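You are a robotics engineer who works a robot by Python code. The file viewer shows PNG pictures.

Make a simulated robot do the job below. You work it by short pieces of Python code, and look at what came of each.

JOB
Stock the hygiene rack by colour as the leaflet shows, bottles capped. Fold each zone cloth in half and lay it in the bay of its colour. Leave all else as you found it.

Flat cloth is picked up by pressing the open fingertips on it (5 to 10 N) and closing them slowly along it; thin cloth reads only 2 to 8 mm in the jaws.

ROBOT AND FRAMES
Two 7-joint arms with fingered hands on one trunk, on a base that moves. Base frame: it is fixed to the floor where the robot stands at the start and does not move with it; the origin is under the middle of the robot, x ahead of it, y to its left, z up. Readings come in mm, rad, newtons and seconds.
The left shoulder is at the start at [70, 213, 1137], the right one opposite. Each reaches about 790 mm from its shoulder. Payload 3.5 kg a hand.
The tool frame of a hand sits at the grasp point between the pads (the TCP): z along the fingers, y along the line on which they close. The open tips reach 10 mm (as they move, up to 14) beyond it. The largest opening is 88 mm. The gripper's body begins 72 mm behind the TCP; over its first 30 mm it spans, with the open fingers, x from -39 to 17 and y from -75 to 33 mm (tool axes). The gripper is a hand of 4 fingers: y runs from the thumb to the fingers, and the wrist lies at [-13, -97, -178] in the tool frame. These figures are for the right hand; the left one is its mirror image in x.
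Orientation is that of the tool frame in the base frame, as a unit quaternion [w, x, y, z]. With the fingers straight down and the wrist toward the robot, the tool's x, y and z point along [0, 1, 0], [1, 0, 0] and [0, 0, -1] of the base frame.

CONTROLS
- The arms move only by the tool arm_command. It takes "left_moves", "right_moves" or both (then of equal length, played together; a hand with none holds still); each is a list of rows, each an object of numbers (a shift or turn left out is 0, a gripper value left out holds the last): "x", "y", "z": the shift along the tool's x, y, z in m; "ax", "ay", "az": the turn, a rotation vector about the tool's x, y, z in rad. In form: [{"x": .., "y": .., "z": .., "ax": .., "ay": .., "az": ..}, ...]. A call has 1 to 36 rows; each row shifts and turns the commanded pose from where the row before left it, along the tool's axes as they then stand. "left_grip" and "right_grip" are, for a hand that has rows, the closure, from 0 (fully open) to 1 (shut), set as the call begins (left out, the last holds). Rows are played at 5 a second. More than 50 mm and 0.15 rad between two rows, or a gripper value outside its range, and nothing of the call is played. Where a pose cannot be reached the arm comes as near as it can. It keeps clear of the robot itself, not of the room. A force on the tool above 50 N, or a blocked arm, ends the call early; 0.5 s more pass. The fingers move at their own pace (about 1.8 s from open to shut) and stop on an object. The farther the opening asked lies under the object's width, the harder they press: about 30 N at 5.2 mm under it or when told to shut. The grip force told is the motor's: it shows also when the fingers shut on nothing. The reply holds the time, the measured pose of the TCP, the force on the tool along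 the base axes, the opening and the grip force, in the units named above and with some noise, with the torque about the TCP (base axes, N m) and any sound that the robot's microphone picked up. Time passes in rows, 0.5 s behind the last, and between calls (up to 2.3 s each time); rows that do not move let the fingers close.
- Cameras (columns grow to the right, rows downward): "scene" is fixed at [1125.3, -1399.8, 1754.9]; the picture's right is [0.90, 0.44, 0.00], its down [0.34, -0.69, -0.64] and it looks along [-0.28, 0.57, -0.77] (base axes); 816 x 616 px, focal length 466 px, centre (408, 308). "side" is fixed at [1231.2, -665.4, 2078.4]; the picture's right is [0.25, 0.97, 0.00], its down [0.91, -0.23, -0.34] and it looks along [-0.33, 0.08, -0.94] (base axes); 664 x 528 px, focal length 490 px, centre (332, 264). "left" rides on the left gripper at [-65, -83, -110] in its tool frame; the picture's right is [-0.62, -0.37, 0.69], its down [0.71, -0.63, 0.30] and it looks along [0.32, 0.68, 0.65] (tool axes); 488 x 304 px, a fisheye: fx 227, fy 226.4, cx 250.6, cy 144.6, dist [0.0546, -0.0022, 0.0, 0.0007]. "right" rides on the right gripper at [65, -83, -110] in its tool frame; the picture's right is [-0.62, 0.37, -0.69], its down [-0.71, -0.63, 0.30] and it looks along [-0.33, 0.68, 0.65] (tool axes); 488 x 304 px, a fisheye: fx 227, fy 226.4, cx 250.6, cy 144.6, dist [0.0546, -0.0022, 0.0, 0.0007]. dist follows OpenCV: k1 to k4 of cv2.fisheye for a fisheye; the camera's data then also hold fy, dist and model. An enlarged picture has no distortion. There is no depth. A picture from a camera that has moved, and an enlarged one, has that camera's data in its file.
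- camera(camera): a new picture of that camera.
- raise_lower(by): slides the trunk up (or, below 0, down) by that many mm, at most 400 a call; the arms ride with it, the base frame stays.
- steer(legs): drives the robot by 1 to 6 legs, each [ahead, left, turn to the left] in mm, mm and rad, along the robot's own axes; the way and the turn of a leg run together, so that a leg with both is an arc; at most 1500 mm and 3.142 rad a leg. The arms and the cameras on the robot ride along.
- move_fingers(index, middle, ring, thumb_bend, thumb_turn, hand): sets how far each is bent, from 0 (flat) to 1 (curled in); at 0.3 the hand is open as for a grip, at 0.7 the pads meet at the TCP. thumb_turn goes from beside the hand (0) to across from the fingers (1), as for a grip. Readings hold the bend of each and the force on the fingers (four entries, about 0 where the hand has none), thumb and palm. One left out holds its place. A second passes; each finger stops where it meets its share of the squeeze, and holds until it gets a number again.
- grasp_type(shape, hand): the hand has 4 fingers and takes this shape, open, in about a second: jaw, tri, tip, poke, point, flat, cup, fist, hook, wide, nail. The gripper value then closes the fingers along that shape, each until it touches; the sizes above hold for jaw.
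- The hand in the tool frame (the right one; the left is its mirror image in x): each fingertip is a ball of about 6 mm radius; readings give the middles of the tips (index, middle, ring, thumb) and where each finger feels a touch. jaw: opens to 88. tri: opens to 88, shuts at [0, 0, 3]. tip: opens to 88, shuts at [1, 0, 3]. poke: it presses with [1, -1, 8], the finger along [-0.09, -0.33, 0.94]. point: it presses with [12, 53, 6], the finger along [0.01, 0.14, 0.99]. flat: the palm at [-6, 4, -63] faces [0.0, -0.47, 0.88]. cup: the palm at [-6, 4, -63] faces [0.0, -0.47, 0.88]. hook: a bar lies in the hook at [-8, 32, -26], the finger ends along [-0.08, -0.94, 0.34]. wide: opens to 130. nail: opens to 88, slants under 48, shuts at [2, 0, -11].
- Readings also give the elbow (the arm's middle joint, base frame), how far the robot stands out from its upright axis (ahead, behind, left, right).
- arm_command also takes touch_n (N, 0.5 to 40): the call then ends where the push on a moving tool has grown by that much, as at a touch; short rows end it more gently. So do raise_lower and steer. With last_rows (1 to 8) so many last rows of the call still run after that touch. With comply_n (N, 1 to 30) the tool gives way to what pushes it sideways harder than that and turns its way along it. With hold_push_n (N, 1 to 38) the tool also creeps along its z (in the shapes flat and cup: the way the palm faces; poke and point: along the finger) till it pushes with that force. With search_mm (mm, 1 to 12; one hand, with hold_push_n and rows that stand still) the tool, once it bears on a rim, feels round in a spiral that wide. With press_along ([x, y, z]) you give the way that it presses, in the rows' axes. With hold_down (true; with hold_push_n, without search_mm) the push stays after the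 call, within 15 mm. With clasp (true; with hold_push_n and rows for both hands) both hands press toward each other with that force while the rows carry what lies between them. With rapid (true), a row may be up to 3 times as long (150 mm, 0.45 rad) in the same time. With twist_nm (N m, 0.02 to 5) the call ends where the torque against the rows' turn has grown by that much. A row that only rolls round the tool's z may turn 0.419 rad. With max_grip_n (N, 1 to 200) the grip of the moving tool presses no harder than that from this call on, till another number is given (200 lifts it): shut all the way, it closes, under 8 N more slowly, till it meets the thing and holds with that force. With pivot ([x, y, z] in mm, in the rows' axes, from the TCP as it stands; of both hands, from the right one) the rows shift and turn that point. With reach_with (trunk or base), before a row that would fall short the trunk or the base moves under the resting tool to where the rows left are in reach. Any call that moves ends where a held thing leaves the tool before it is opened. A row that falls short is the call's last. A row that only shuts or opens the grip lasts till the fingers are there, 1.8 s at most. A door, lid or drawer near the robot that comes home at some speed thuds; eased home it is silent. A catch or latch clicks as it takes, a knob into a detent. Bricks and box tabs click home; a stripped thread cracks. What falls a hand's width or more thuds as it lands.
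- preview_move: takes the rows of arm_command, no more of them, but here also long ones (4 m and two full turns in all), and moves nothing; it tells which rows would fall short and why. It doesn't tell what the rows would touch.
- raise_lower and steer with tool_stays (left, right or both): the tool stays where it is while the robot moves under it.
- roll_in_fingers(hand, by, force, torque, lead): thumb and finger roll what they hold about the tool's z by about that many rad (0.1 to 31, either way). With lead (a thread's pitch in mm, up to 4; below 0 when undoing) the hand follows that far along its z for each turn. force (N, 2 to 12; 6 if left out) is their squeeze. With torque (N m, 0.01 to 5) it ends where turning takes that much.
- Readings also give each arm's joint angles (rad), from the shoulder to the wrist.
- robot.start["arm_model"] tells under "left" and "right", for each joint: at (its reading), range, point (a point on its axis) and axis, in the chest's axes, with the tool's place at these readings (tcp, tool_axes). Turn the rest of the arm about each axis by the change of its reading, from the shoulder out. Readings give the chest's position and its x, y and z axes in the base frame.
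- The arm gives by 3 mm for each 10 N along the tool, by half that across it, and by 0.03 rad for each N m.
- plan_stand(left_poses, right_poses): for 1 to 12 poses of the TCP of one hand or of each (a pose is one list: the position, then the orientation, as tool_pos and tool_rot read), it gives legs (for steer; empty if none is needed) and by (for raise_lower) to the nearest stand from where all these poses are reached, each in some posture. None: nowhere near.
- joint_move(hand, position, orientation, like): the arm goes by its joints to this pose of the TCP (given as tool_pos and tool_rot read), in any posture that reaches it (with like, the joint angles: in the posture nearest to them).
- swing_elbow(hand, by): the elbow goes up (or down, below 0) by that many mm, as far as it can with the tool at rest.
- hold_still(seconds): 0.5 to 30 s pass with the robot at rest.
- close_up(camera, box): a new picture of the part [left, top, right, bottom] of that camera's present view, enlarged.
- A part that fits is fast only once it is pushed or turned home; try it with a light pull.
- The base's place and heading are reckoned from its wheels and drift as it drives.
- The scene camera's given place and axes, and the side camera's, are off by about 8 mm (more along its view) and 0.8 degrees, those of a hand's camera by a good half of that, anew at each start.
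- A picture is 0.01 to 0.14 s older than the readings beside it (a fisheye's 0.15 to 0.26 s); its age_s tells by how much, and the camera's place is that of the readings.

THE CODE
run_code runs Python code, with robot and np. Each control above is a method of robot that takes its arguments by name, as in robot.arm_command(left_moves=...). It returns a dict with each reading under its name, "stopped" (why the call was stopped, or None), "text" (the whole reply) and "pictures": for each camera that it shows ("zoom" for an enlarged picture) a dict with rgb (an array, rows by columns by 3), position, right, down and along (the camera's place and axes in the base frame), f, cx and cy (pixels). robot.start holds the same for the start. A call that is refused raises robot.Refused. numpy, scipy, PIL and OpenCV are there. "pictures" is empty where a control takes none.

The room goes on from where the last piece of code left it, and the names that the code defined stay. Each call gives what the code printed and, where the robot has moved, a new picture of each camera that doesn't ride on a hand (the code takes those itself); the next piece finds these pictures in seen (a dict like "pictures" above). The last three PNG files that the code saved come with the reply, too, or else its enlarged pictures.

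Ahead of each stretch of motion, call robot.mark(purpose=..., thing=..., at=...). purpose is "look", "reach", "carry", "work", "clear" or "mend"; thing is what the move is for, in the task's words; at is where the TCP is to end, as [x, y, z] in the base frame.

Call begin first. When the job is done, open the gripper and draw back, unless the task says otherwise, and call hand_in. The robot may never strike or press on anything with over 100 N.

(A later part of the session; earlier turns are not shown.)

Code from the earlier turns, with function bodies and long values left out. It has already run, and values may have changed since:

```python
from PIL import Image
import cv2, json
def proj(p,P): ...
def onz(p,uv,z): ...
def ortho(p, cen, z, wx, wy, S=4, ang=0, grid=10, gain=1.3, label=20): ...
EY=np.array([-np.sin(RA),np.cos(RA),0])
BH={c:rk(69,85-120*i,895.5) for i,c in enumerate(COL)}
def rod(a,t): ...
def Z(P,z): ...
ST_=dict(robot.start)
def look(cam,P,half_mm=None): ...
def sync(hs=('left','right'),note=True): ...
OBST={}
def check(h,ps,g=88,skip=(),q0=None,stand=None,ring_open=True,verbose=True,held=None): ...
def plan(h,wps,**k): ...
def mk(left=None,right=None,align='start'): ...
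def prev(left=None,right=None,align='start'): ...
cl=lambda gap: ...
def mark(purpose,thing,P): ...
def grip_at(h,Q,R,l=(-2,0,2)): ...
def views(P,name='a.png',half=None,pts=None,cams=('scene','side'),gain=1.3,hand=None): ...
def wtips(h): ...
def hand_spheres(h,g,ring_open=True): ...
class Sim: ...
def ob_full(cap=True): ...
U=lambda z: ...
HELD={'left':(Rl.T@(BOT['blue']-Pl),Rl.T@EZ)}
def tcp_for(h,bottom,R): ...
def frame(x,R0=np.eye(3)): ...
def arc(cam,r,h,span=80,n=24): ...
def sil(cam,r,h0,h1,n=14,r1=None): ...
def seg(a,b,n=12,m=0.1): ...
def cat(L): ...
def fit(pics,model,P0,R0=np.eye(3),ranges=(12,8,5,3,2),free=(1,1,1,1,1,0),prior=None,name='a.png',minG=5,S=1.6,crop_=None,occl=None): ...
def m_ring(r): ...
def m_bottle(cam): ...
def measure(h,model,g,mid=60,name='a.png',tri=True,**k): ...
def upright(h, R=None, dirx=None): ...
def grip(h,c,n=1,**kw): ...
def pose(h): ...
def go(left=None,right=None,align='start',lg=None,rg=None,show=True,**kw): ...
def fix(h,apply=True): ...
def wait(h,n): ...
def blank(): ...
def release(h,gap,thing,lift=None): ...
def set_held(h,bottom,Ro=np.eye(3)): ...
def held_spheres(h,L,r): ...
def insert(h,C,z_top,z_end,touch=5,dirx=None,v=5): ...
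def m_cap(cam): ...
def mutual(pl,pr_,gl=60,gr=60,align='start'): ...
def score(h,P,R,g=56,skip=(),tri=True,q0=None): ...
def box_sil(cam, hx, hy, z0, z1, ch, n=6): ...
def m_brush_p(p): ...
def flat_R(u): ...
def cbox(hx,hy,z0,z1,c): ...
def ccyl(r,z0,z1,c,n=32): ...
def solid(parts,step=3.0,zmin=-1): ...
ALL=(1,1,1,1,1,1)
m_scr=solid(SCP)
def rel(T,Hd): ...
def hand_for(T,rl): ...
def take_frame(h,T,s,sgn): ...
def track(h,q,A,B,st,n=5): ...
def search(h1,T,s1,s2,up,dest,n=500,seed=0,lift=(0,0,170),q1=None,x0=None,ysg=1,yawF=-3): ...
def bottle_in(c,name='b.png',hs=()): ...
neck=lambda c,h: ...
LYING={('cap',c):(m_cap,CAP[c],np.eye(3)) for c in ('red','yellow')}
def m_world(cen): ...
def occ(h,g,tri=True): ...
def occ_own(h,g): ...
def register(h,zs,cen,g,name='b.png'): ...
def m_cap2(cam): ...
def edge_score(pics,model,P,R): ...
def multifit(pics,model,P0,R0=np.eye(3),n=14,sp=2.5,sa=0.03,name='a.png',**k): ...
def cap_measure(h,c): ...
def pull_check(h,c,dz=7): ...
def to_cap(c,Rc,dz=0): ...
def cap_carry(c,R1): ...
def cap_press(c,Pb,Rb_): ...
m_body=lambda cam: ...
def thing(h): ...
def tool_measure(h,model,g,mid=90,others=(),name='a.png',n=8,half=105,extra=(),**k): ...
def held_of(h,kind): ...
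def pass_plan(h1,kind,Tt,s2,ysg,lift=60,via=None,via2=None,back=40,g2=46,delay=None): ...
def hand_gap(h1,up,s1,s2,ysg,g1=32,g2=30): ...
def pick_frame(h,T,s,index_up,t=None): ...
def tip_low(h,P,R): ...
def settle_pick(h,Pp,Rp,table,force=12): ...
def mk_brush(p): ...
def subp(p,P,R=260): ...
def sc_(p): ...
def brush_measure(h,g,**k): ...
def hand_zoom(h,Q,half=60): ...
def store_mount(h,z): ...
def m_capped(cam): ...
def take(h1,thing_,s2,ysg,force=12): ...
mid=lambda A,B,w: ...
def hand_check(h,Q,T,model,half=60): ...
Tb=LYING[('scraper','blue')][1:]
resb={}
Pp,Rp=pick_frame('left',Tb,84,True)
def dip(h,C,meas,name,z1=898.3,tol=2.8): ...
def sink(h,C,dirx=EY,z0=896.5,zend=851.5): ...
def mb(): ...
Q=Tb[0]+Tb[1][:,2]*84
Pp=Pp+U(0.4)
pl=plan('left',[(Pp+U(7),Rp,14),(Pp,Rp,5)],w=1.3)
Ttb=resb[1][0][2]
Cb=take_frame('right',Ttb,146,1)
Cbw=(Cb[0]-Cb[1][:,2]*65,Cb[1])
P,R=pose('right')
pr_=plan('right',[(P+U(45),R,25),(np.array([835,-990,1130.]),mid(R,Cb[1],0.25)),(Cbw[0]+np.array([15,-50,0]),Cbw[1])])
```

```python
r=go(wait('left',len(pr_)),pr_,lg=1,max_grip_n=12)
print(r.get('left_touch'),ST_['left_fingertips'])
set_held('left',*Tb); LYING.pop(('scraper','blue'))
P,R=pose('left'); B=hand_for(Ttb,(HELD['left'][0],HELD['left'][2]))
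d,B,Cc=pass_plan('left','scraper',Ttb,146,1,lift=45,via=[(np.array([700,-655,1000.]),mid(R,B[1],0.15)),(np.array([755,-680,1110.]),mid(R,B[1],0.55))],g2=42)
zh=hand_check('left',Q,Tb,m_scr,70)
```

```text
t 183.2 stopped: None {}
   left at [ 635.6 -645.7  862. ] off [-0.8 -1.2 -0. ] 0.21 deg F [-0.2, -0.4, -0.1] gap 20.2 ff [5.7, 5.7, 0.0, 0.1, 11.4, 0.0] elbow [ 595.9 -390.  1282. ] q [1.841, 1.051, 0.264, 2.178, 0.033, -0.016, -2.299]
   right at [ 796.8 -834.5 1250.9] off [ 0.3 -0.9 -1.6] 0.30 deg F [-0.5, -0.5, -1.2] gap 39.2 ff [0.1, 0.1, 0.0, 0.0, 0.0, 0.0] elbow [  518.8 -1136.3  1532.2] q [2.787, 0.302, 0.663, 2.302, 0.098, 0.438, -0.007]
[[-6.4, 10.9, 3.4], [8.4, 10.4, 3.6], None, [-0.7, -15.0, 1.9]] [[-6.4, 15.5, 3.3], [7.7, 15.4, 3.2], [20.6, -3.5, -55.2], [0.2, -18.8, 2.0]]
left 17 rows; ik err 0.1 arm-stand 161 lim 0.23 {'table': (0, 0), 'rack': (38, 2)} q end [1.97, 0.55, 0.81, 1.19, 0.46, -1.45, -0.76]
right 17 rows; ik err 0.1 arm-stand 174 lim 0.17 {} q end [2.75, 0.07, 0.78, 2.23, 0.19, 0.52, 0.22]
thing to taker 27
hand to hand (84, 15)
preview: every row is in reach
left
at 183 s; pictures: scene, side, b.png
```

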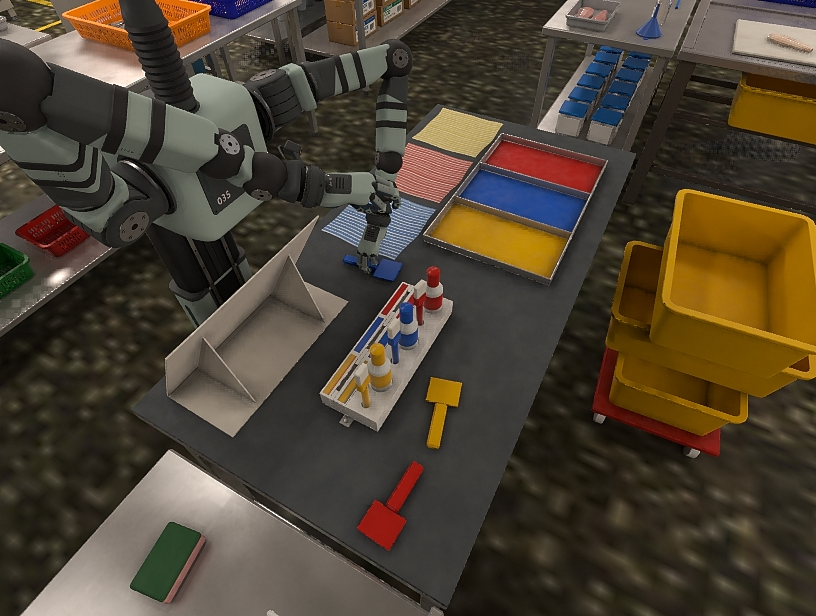

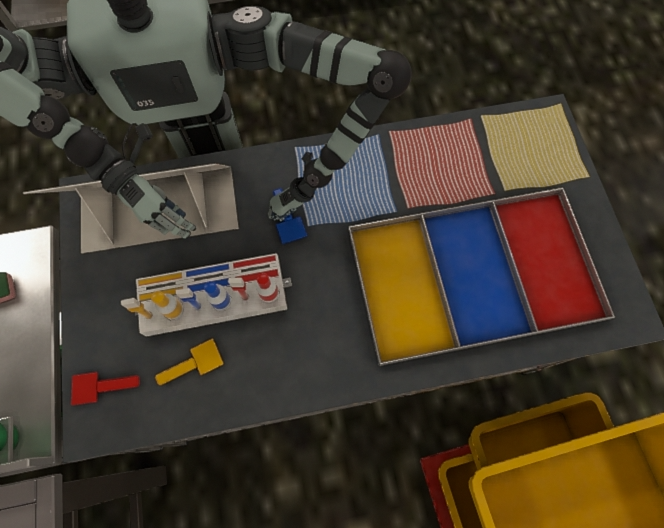

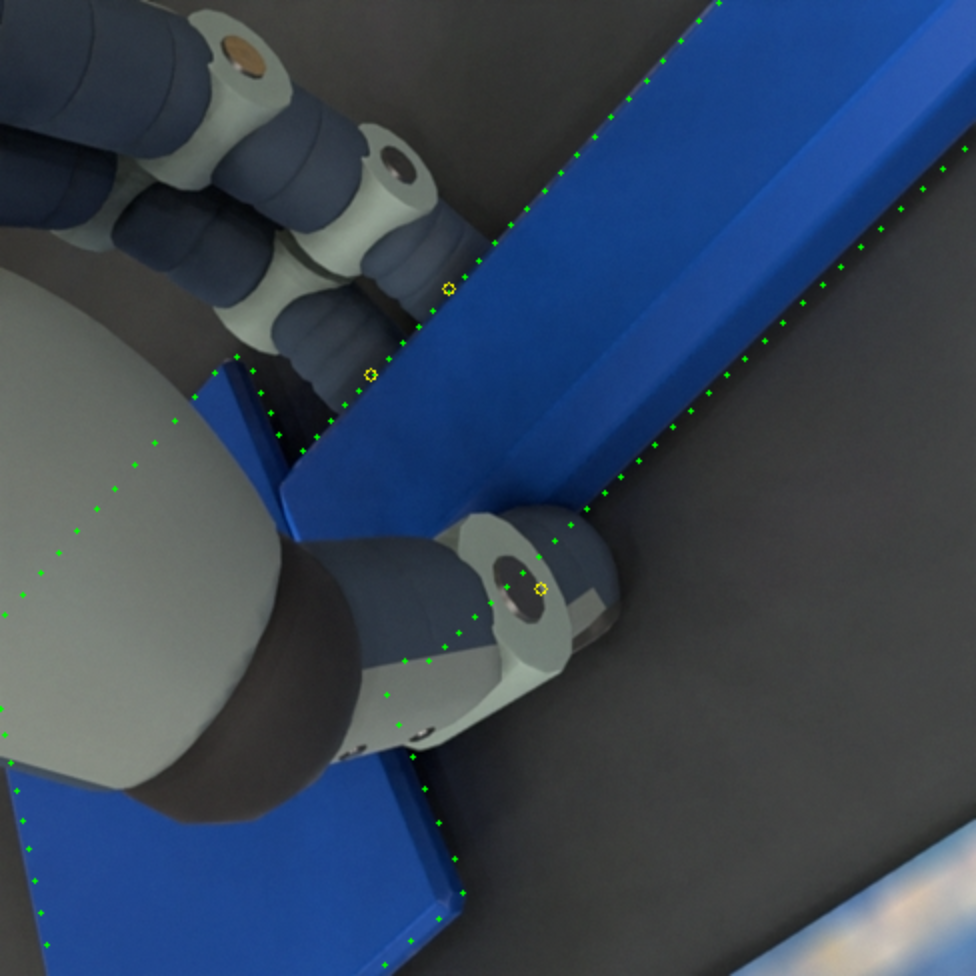

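```python
mark('carry','blue scraper',B[0]); go(**d)
fix('right')
T=thing('left'); zh=hand_zoom('right',T[0]+T[1][:,2]*110,90)
tool_measure('left',m_scr,26,mid=80,others=[('right',42)])
```

```text
t 184.9 stopped: stopped in row 7 (left hand): the held thing left the tool; the commanded pose is now the measured one {'stopped in row 7 (left hand)': 'the held thing left the tool; the commanded pose is now the measured one'}
   left at [ 678.4 -653.9  971.9] off [-143.2   67.8 -174.1] 65.51 deg F [0.0, 0.2, 0.5] gap 5.5 ff [0.1, 0.0, 0.0, 0.0, 0.1, 0.0] elbow [ 577.3 -390.5 1353.2] q [2.314, 1.038, 0.264, 2.251, 0.312, -0.258, -1.93]
   right at [ 795.2 -834.4 1251.2] off [  6.1 -62.6  20.3] 0.28 deg F [-0.3, 0.2, 0.8] gap 39.2 ff [0.0, 0.0, 0.0, 0.0, 0.0, 0.1] elbow [  516.8 -1135.   1530.4] q [2.793, 0.304, 0.663, 2.304, 0.098, 0.435, -0.005]
right plate [('side', 0.97), ('scene', 0.93)] seen-expected [ 0.7 -0.1 -0.3] total bias [-0.3 -0.2  1.6]
[(np.float64(20.9), [747.8, -652.4, 963.0]), (np.float64(20.3), [760.2, -648.4, 958.9]), (np.float64(20.2), [761.1, -649.1, 963.1]), (np.float64(19.9), [762.3, -649.0, 965.5])]
fit [ 747.7 -652.3  962.9] axis [-0.9997, -0.0211, 0.0095] n [70, 5] inl 0.60 sd [0.35, 0.35, 0.47, 0.62, 0.51, 0.54]
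   vs expected [-13.7  -9.4   3.2] turned deg [ 1.7 -5.  -6.3] x [0.021, -0.999, -0.03]
at 185 s; pictures: scene, side, v.png, a.png
```

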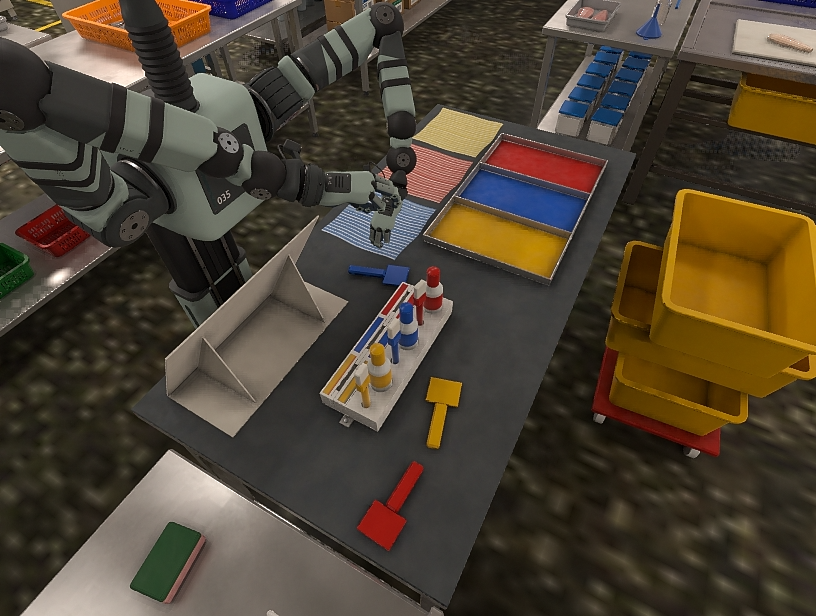

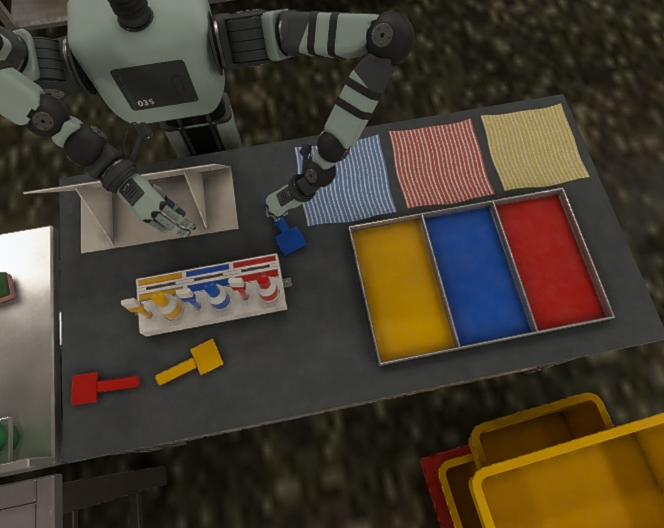

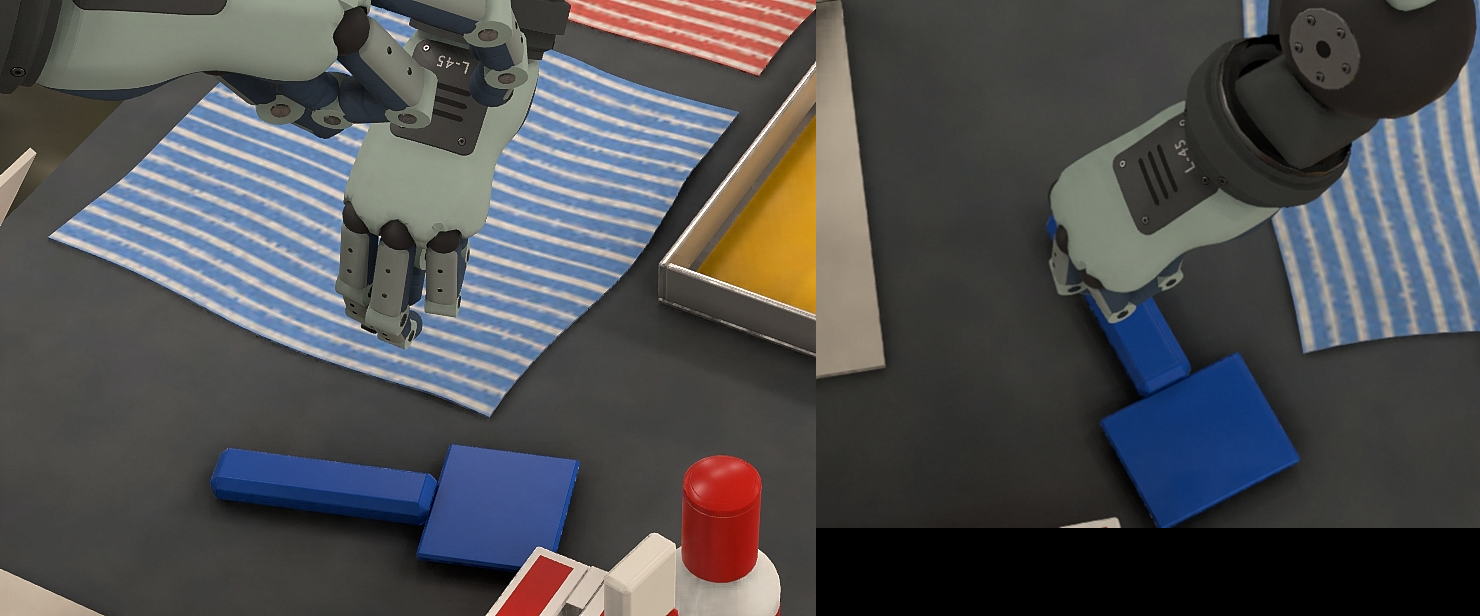

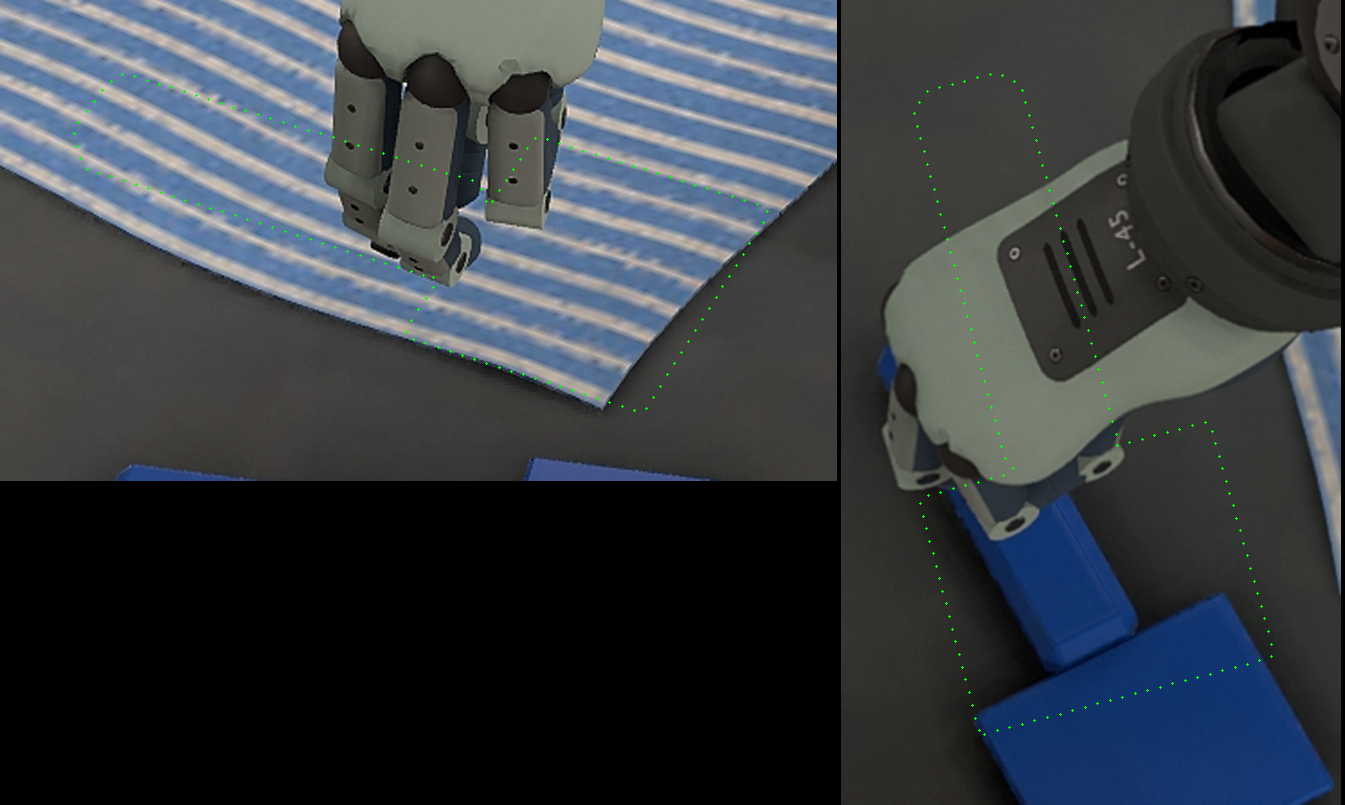

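```python
print(r.get('heard'),ST_.get('heard'))
V=views(np.array([665,-655,858.]),name='v.png',half=100)
u=np.array([-0.965,-0.262,0]); P0=np.array([742,-640,858.1])
a=onz(V['scene'],(0,0),858)
im=np.hstack([ortho(V[c],(665,-655),860,220,180,S=4) for c in ('scene','side')]); Image.fromarray(im).save('b.png')
```

```text
None thud
at 185 s; pictures: v.png, b.png
```

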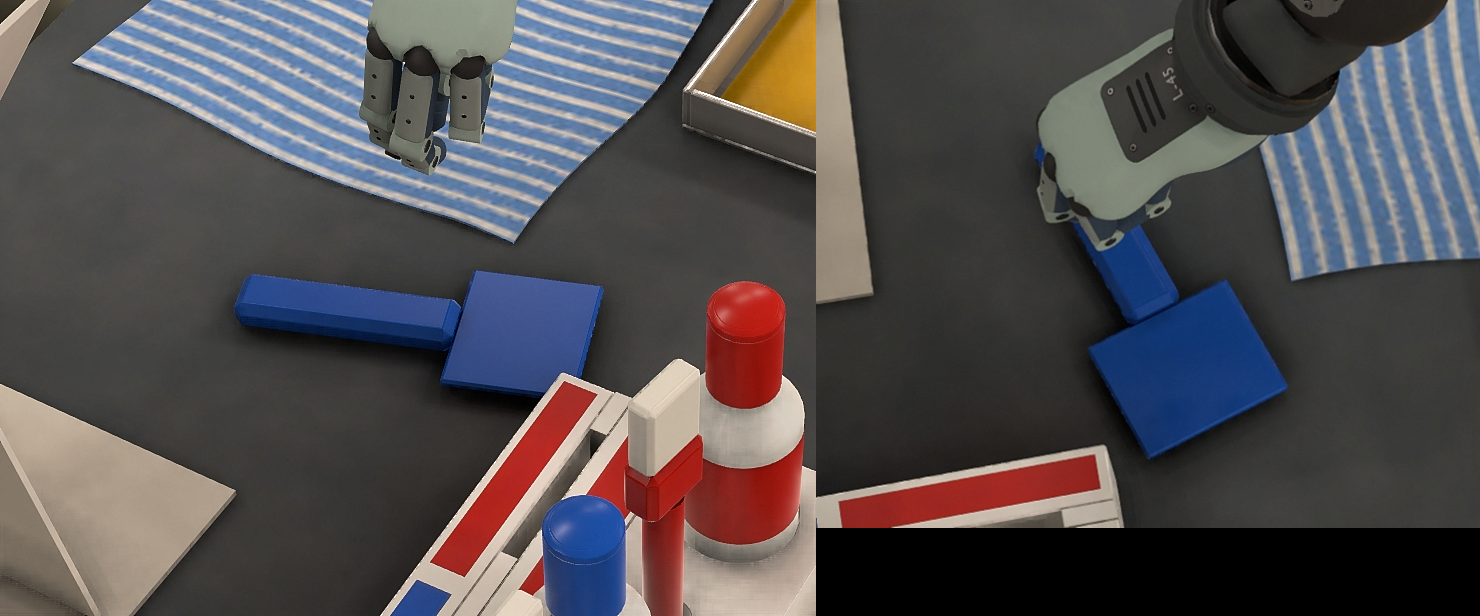

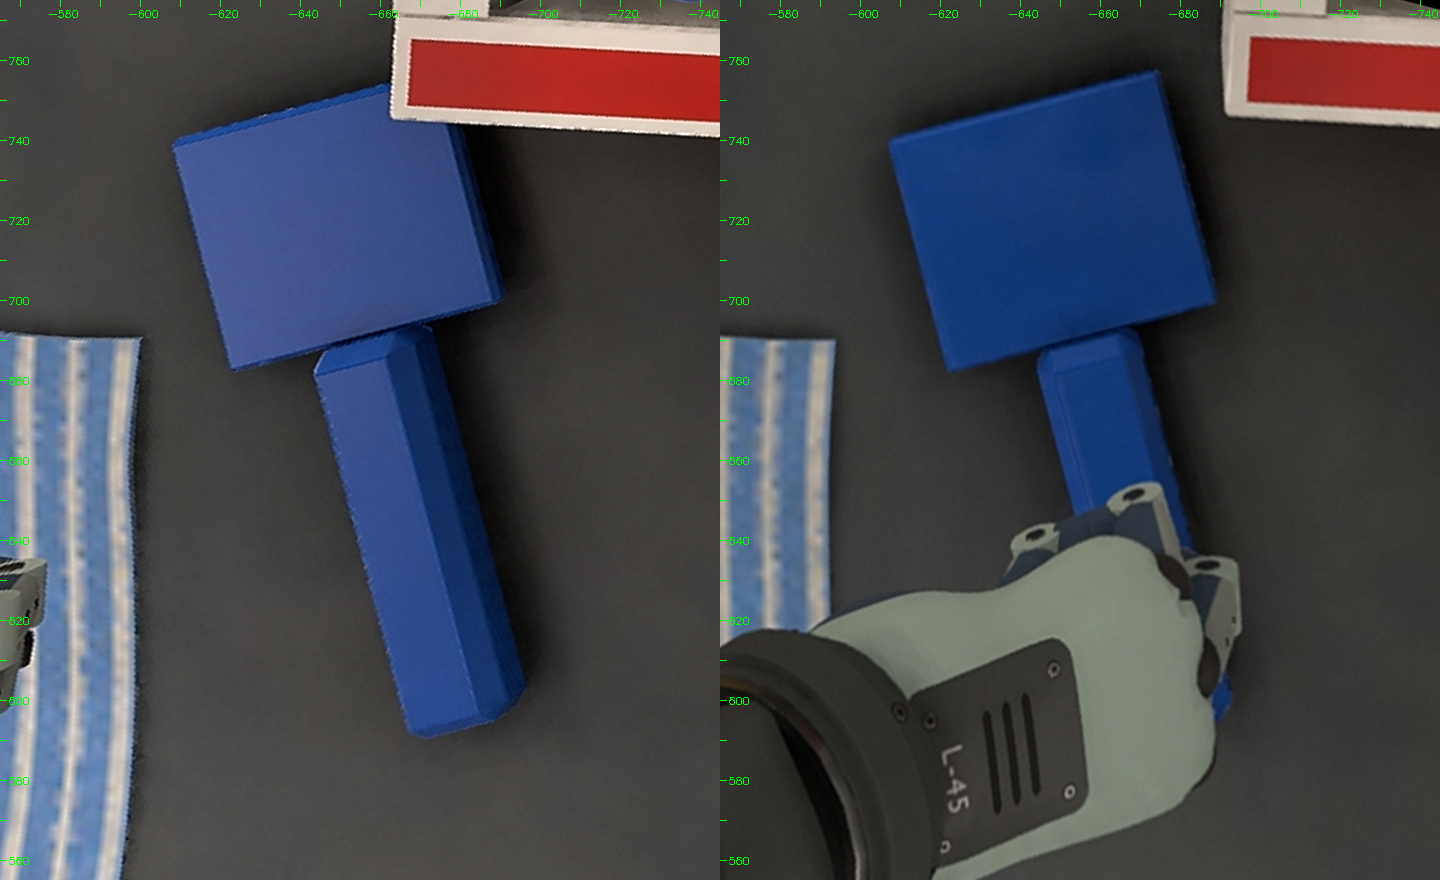

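```python
zh=hand_zoom('left',np.array([665,-660,858.]),90)
o=occ('left',10)
Pb,Rb_=multifit(list(V.values()),m_scr,np.array([748,-641,858.1]),flat_R([-0.967,-0.254,0]),n=6,sp=1,sa=0.01,free=ALL,occl=o,prior=[5,5,3,1,1,5],ranges=(8,5,3,2),S=1.8)
Tb=(Pb,Rb_); print(Pb,np.round(Rb_,3).tolist())
im=np.clip(zh['rgb']*1.5,0,255).astype(np.uint8)
X,_=m_scr(Tb[1].T@(zh['position']-Tb[0]))
for q in proj(zh,Tb[0]+X@Tb[1].T): cv2.circle(im,(int(q[0]),int(q[1])),1,(0,255,0),-1)
Image.fromarray(cv2.resize(im,None,fx=2,fy=2)).save('b.png')
z=look('scene',Tb[0]+Tb[1][:,2]*130); Image.fromarray(cv2.resize(np.clip(z['rgb'][150:470,200:620]*1.8,0,255).astype(np.uint8),None,fx=3,fy=3,interpolation=cv2.INTER_CUBIC)).save('c.png')
```

```text
[(np.float64(51.4), [748.1, -640.0, 858.4]), (np.float64(51.4), [748.1, -640.0, 858.4]), (np.float64(51.3), [748.1, -640.0, 858.4]), (np.float64(51.3), [748.1, -640.0, 858.5])]
fit [ 748.1 -640.   858.4] axis [-0.9662, -0.2579, -0.0027] n [131, 104] inl 0.92 sd [0.11, 0.14, 0.23, 0.34, 0.28, 0.21]
[ 748.1 -640.   858.4] [[0.258, -0.006, -0.966], [-0.966, 0.012, -0.258], [0.014, 1.0, -0.003]]
at 185 s; pictures: a.png, b.png, c.png
```

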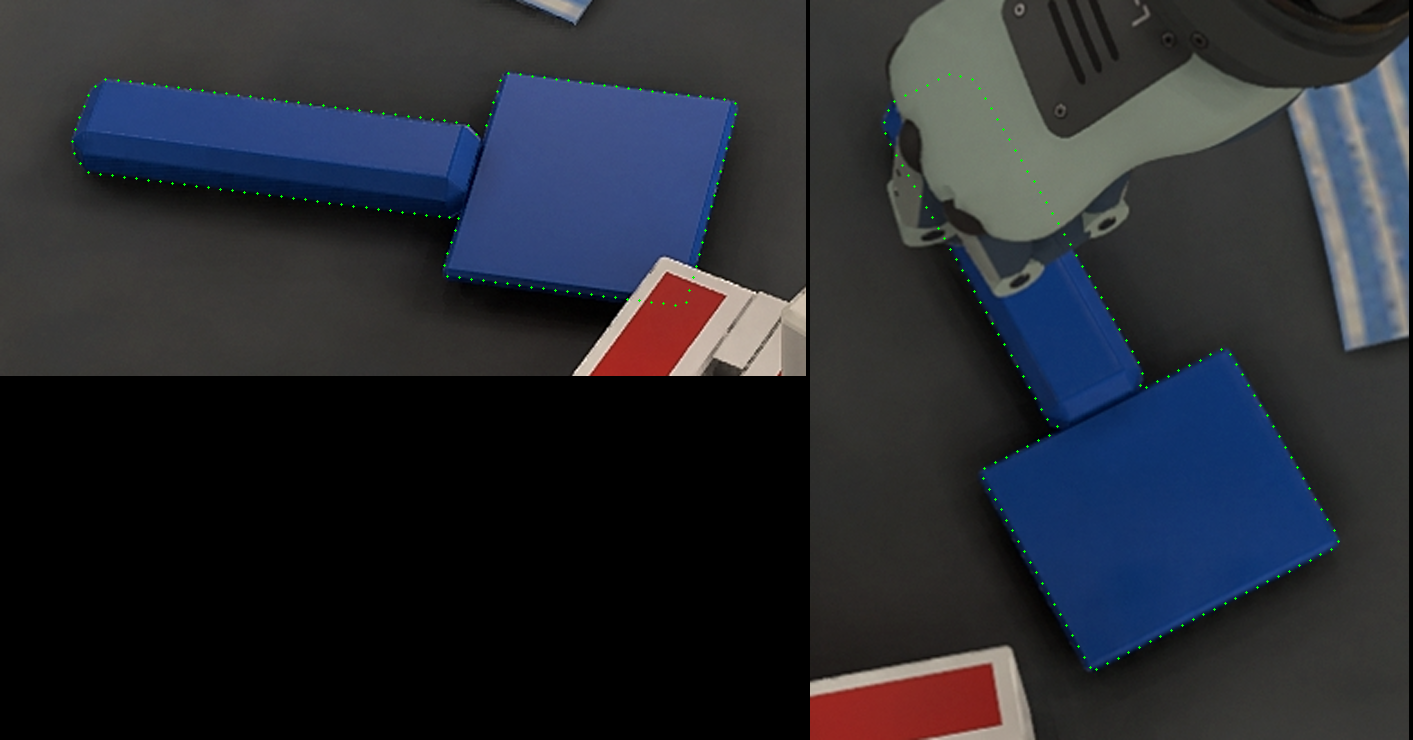

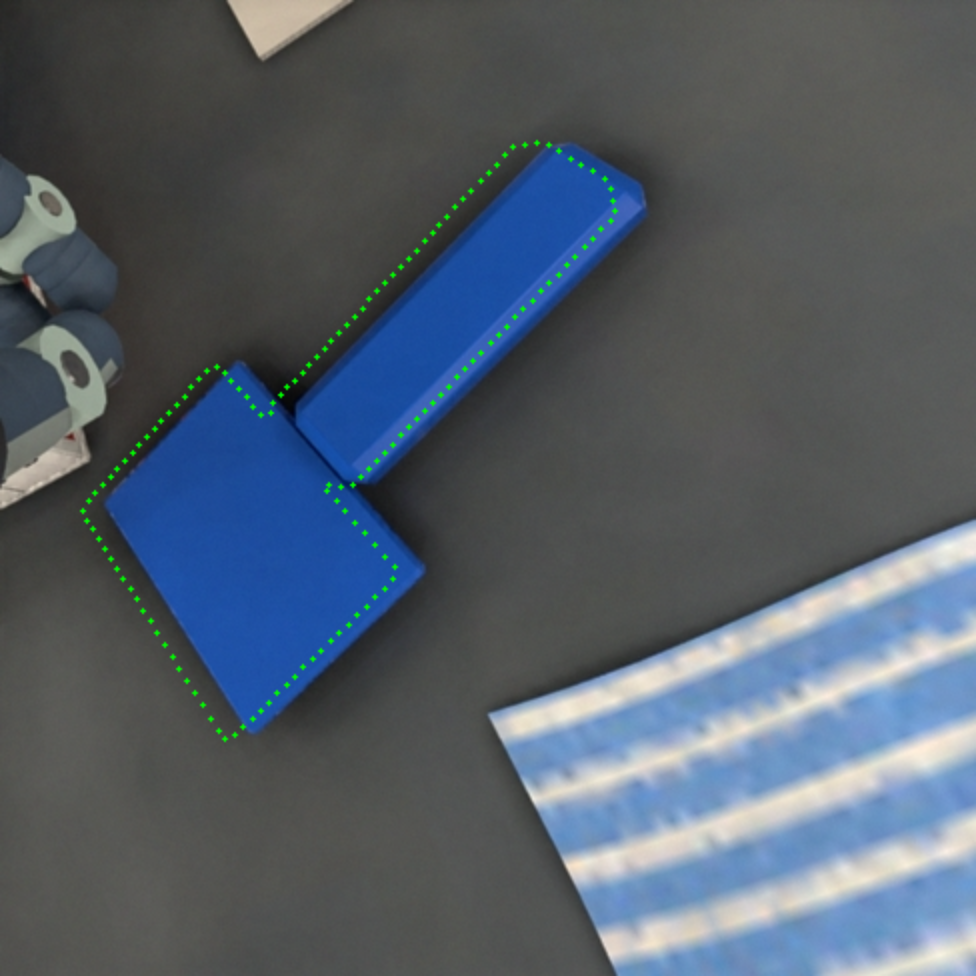

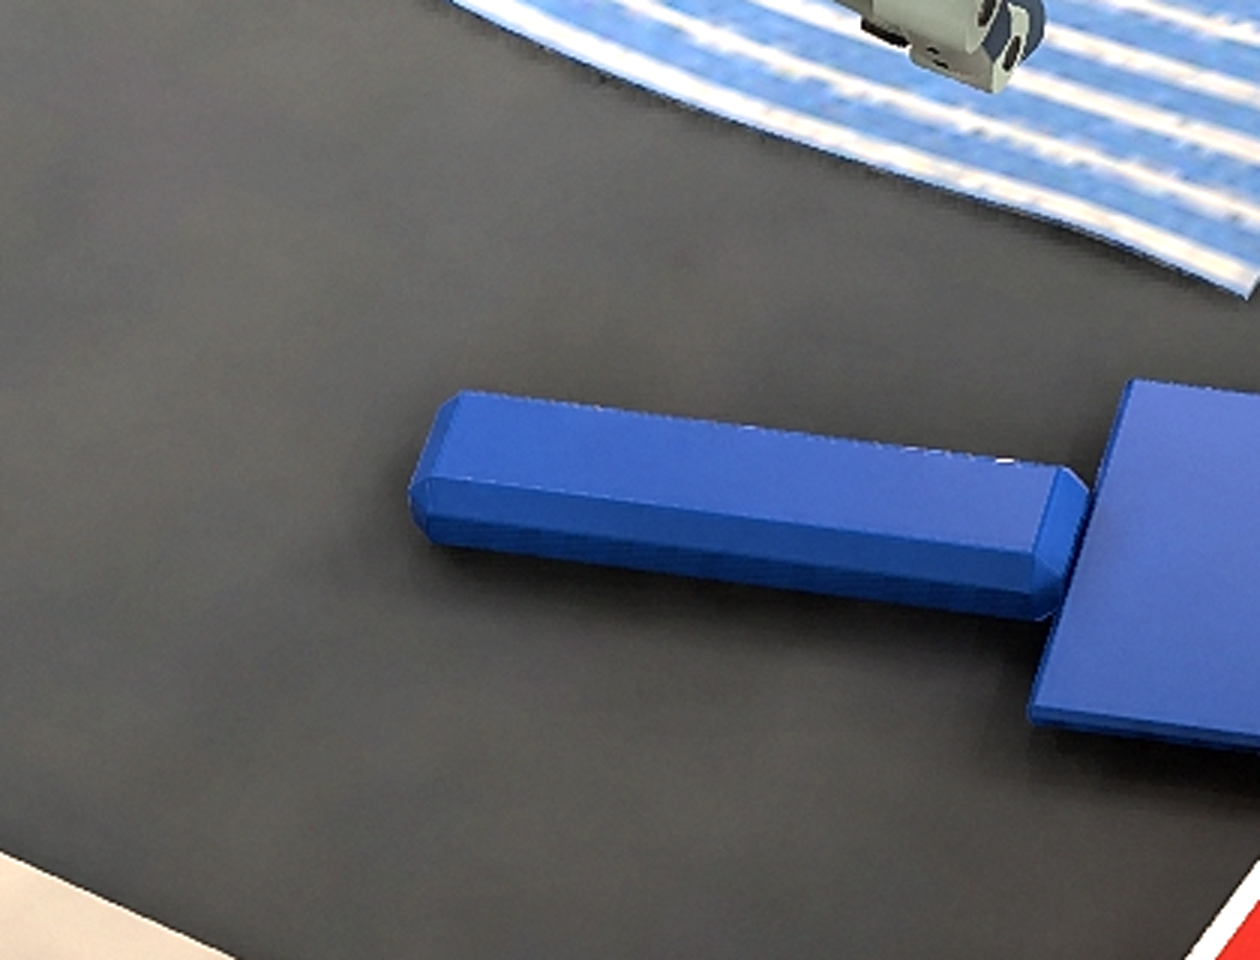

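```python
p0=pose('left')[0]; sync(); print(p0,pose('left')[0])
Tb=(Pb*np.array([1,1,0])+np.array([0,0,858.2]),flat_R([-0.9662,-0.2579,0])); LYING[('scraper','blue')]=(m_scr,*Tb)
def pick_level(h,T,s,up=True,tx=2.3):
    Pp,Rp=pick_frame(h,T,s,up,t=0); R2=[Rp@rod(np.array([1.,0,0]),np.radians(a)) for a in (tx,-tx)]
    R2=min(R2,key=lambda R:(R@np.array([0,-20,0.]))[2])     # thumb side lower
    return grip_at(h,T[0]+T[1][:,2]*s,R2,(-0.3,-1,3)),R2
Pp,Rp=pick_level('left',Tb,84); print(Pp,tip_low('left',Pp,Rp))
pl=plan('left',[(Pp+U(55),Rp,22),(Pp+U(22),Rp,16)]); pl+=pl[-1:]
check('left',pl,g=44,ring_open=False); r=prev(left=pl); assert r['text'].startswith('every row')
mark('mend','blue scraper',Pp); go(left=pl,lg=cl(44))
Q=Tb[0]+Tb[1][:,2]*84; fix('left',apply=False); zh=hand_check('left',Q,Tb,m_scr,70); print(wtips('left'))
```

```text
[ 678.4 -653.9  971.9] [ 677.9 -653.8  971.5]
[ 666.9 -662.6  861.2] 851.9370931394386
left 8 rows; ik err 0.1 arm-stand 156 lim 0.23 {'table': (24, 7)} q end [1.87, 1.05, 0.32, 2.2, -0.0, 0.06, -2.12]
preview: every row is in reach
left 
t 186.7 stopped: None {}
   left at [ 667.  -662.3  882.7] off [ 0.5  0.9 -1.4] 0.36 deg F [0.3, -0.2, -0.8] gap 42.6 ff [0.0, 0.0, 0.1, 0.1, 0.1, 0.0] elbow [ 595.  -389.5 1291.6] q [1.874, 1.054, 0.298, 2.199, -0.014, 0.059, -2.122]
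left plate [('side', 0.96), ('scene', 0.95)] seen-expected [ 1.1 -0.2 -1.4] total bias [-0.1  0.5  0.1]
[[ 666.3 -691.6  880.6]
 [ 681.5 -687.3  880.4]
 [ 684.9 -649.6  930. ]
 [ 659.7 -634.7  879.6]]
at 187 s; pictures: scene, side, b.png
```

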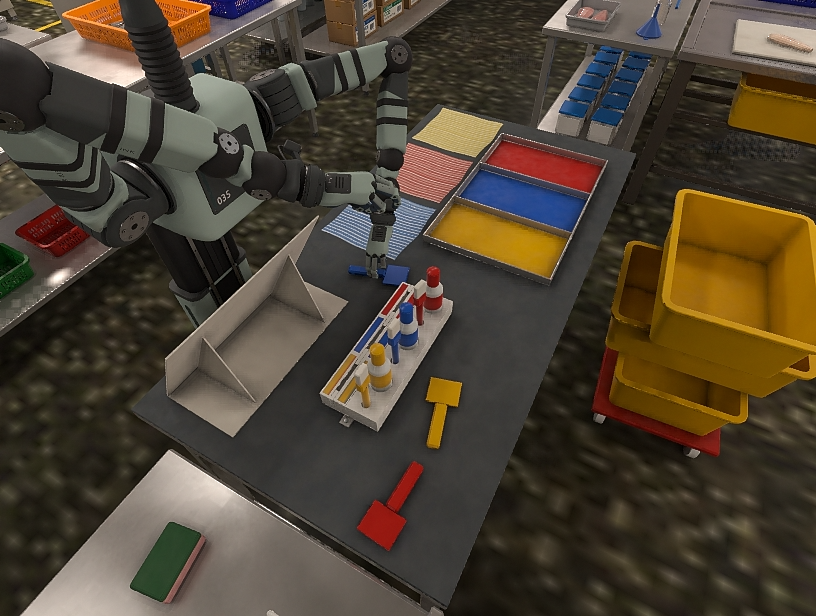

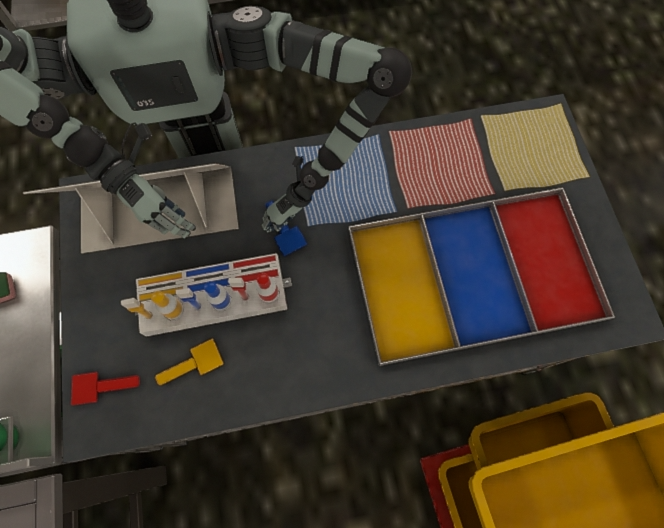

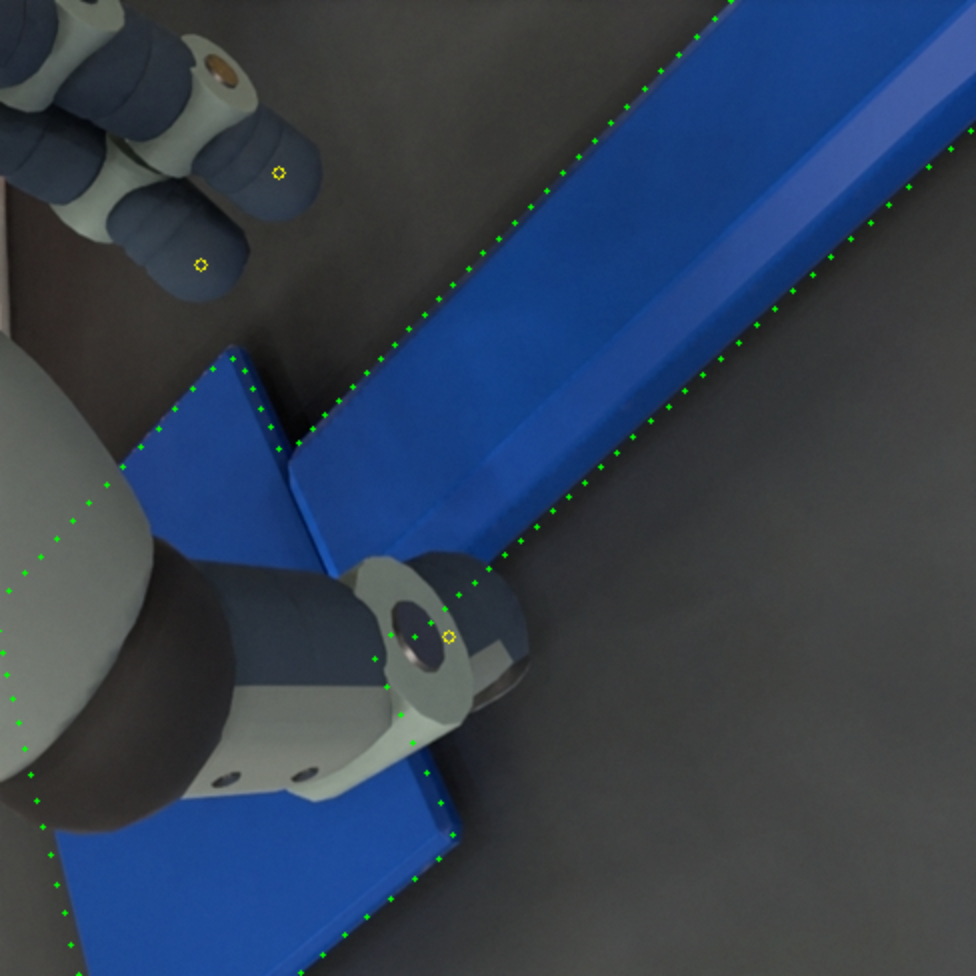

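```python
r=go(left=plan('left',[(Pp+U(4),Rp,5),(Pp+U(-4),Rp,2)],w=1),touch_n=2); print(wtips('left')[:,2],r.get('left_touch'))
```

```text
t 188.7 stopped: stopped in row 7 (left hand): the force on the tool changed by as much as was asked; the commanded pose now lies on the row's line, as far along as the tool got {'stopped in row 7 (left hand)': "the force on the tool changed by as much as was asked; the commanded pose now lies on the row's line, as far along as the tool got"}
   left at [ 667.6 -662.6  862.6] off [0.7 0.  5.3] 0.28 deg F [0.3, 0.0, -0.3] gap 43.0 ff [0.0, 0.0, 0.0, 0.0, 0.1, 0.0] elbow [ 607.3 -396.1 1276.4] q [1.778, 1.016, 0.325, 2.143, -0.073, 0.063, -2.138]
[860.4 860.2 909.9 859.4] None
at 189 s; pictures: scene, side
```

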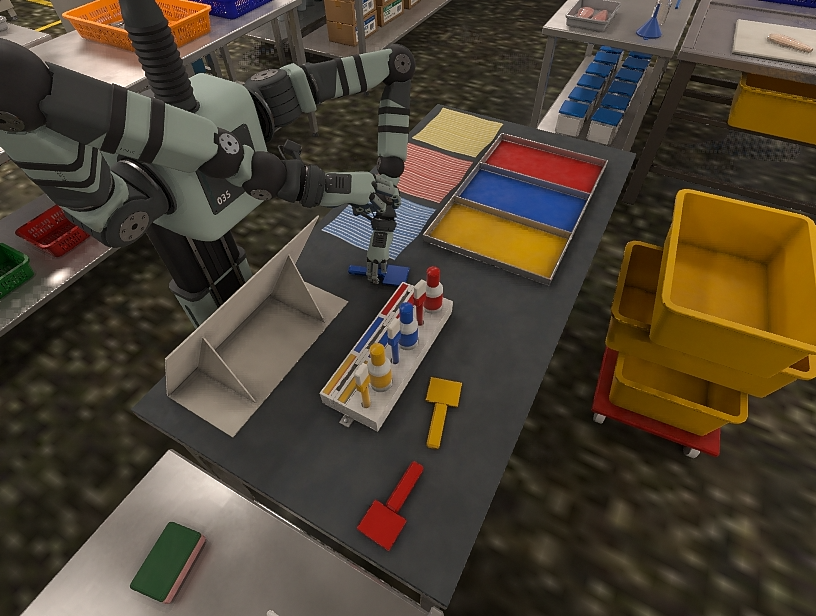

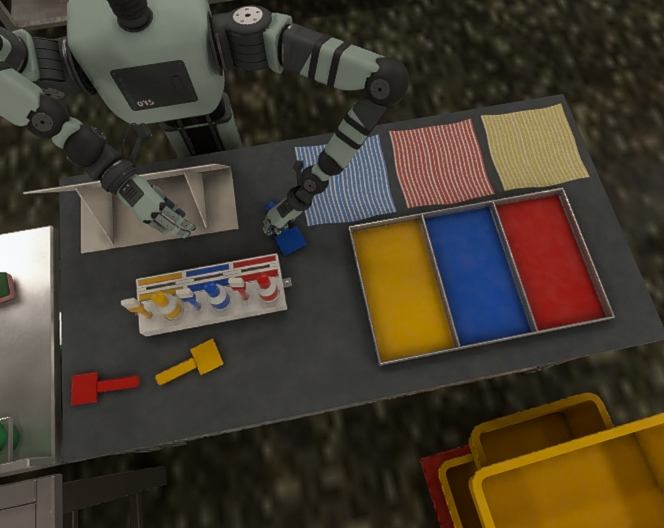

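```python
r=go(left=wait('left',4),hold_push_n=2); print(wtips('left')[:,2],r.get('left_touch'),r.get('left_mean force'),ST_['left_fingertips'])
z=look('scene',Q); Image.fromarray(cv2.resize(np.clip(z['rgb'][130:450,200:620]*1.8,0,255).astype(np.uint8),None,fx=3,fy=3,interpolation=cv2.INTER_CUBIC)).save('c.png')
```

```text
t 189.6 stopped: None {}
   left at [ 667.4 -662.9  862.4] off [-0.2 -0.3 -0.2] 0.11 deg F [-0.2, 0.2, 1.9] gap 42.9 ff [0.0, 0.1, 0.0, 0.0, 2.5, 0.0] elbow [ 606.9 -399.  1276.1] q [1.778, 1.012, 0.325, 2.143, -0.073, 0.065, -2.136]
[860.1 860.  909.7 859.2] [None, None, None, [-3.6, -31.7, 10.1]] [0.15, 0.2, 2.47] [[-8.3, 28.0, 3.2], [7.5, 27.8, 3.4], [20.6, -5.8, -47.5], [0.1, -29.8, 2.1]]
at 190 s; pictures: scene, side, c.png
```

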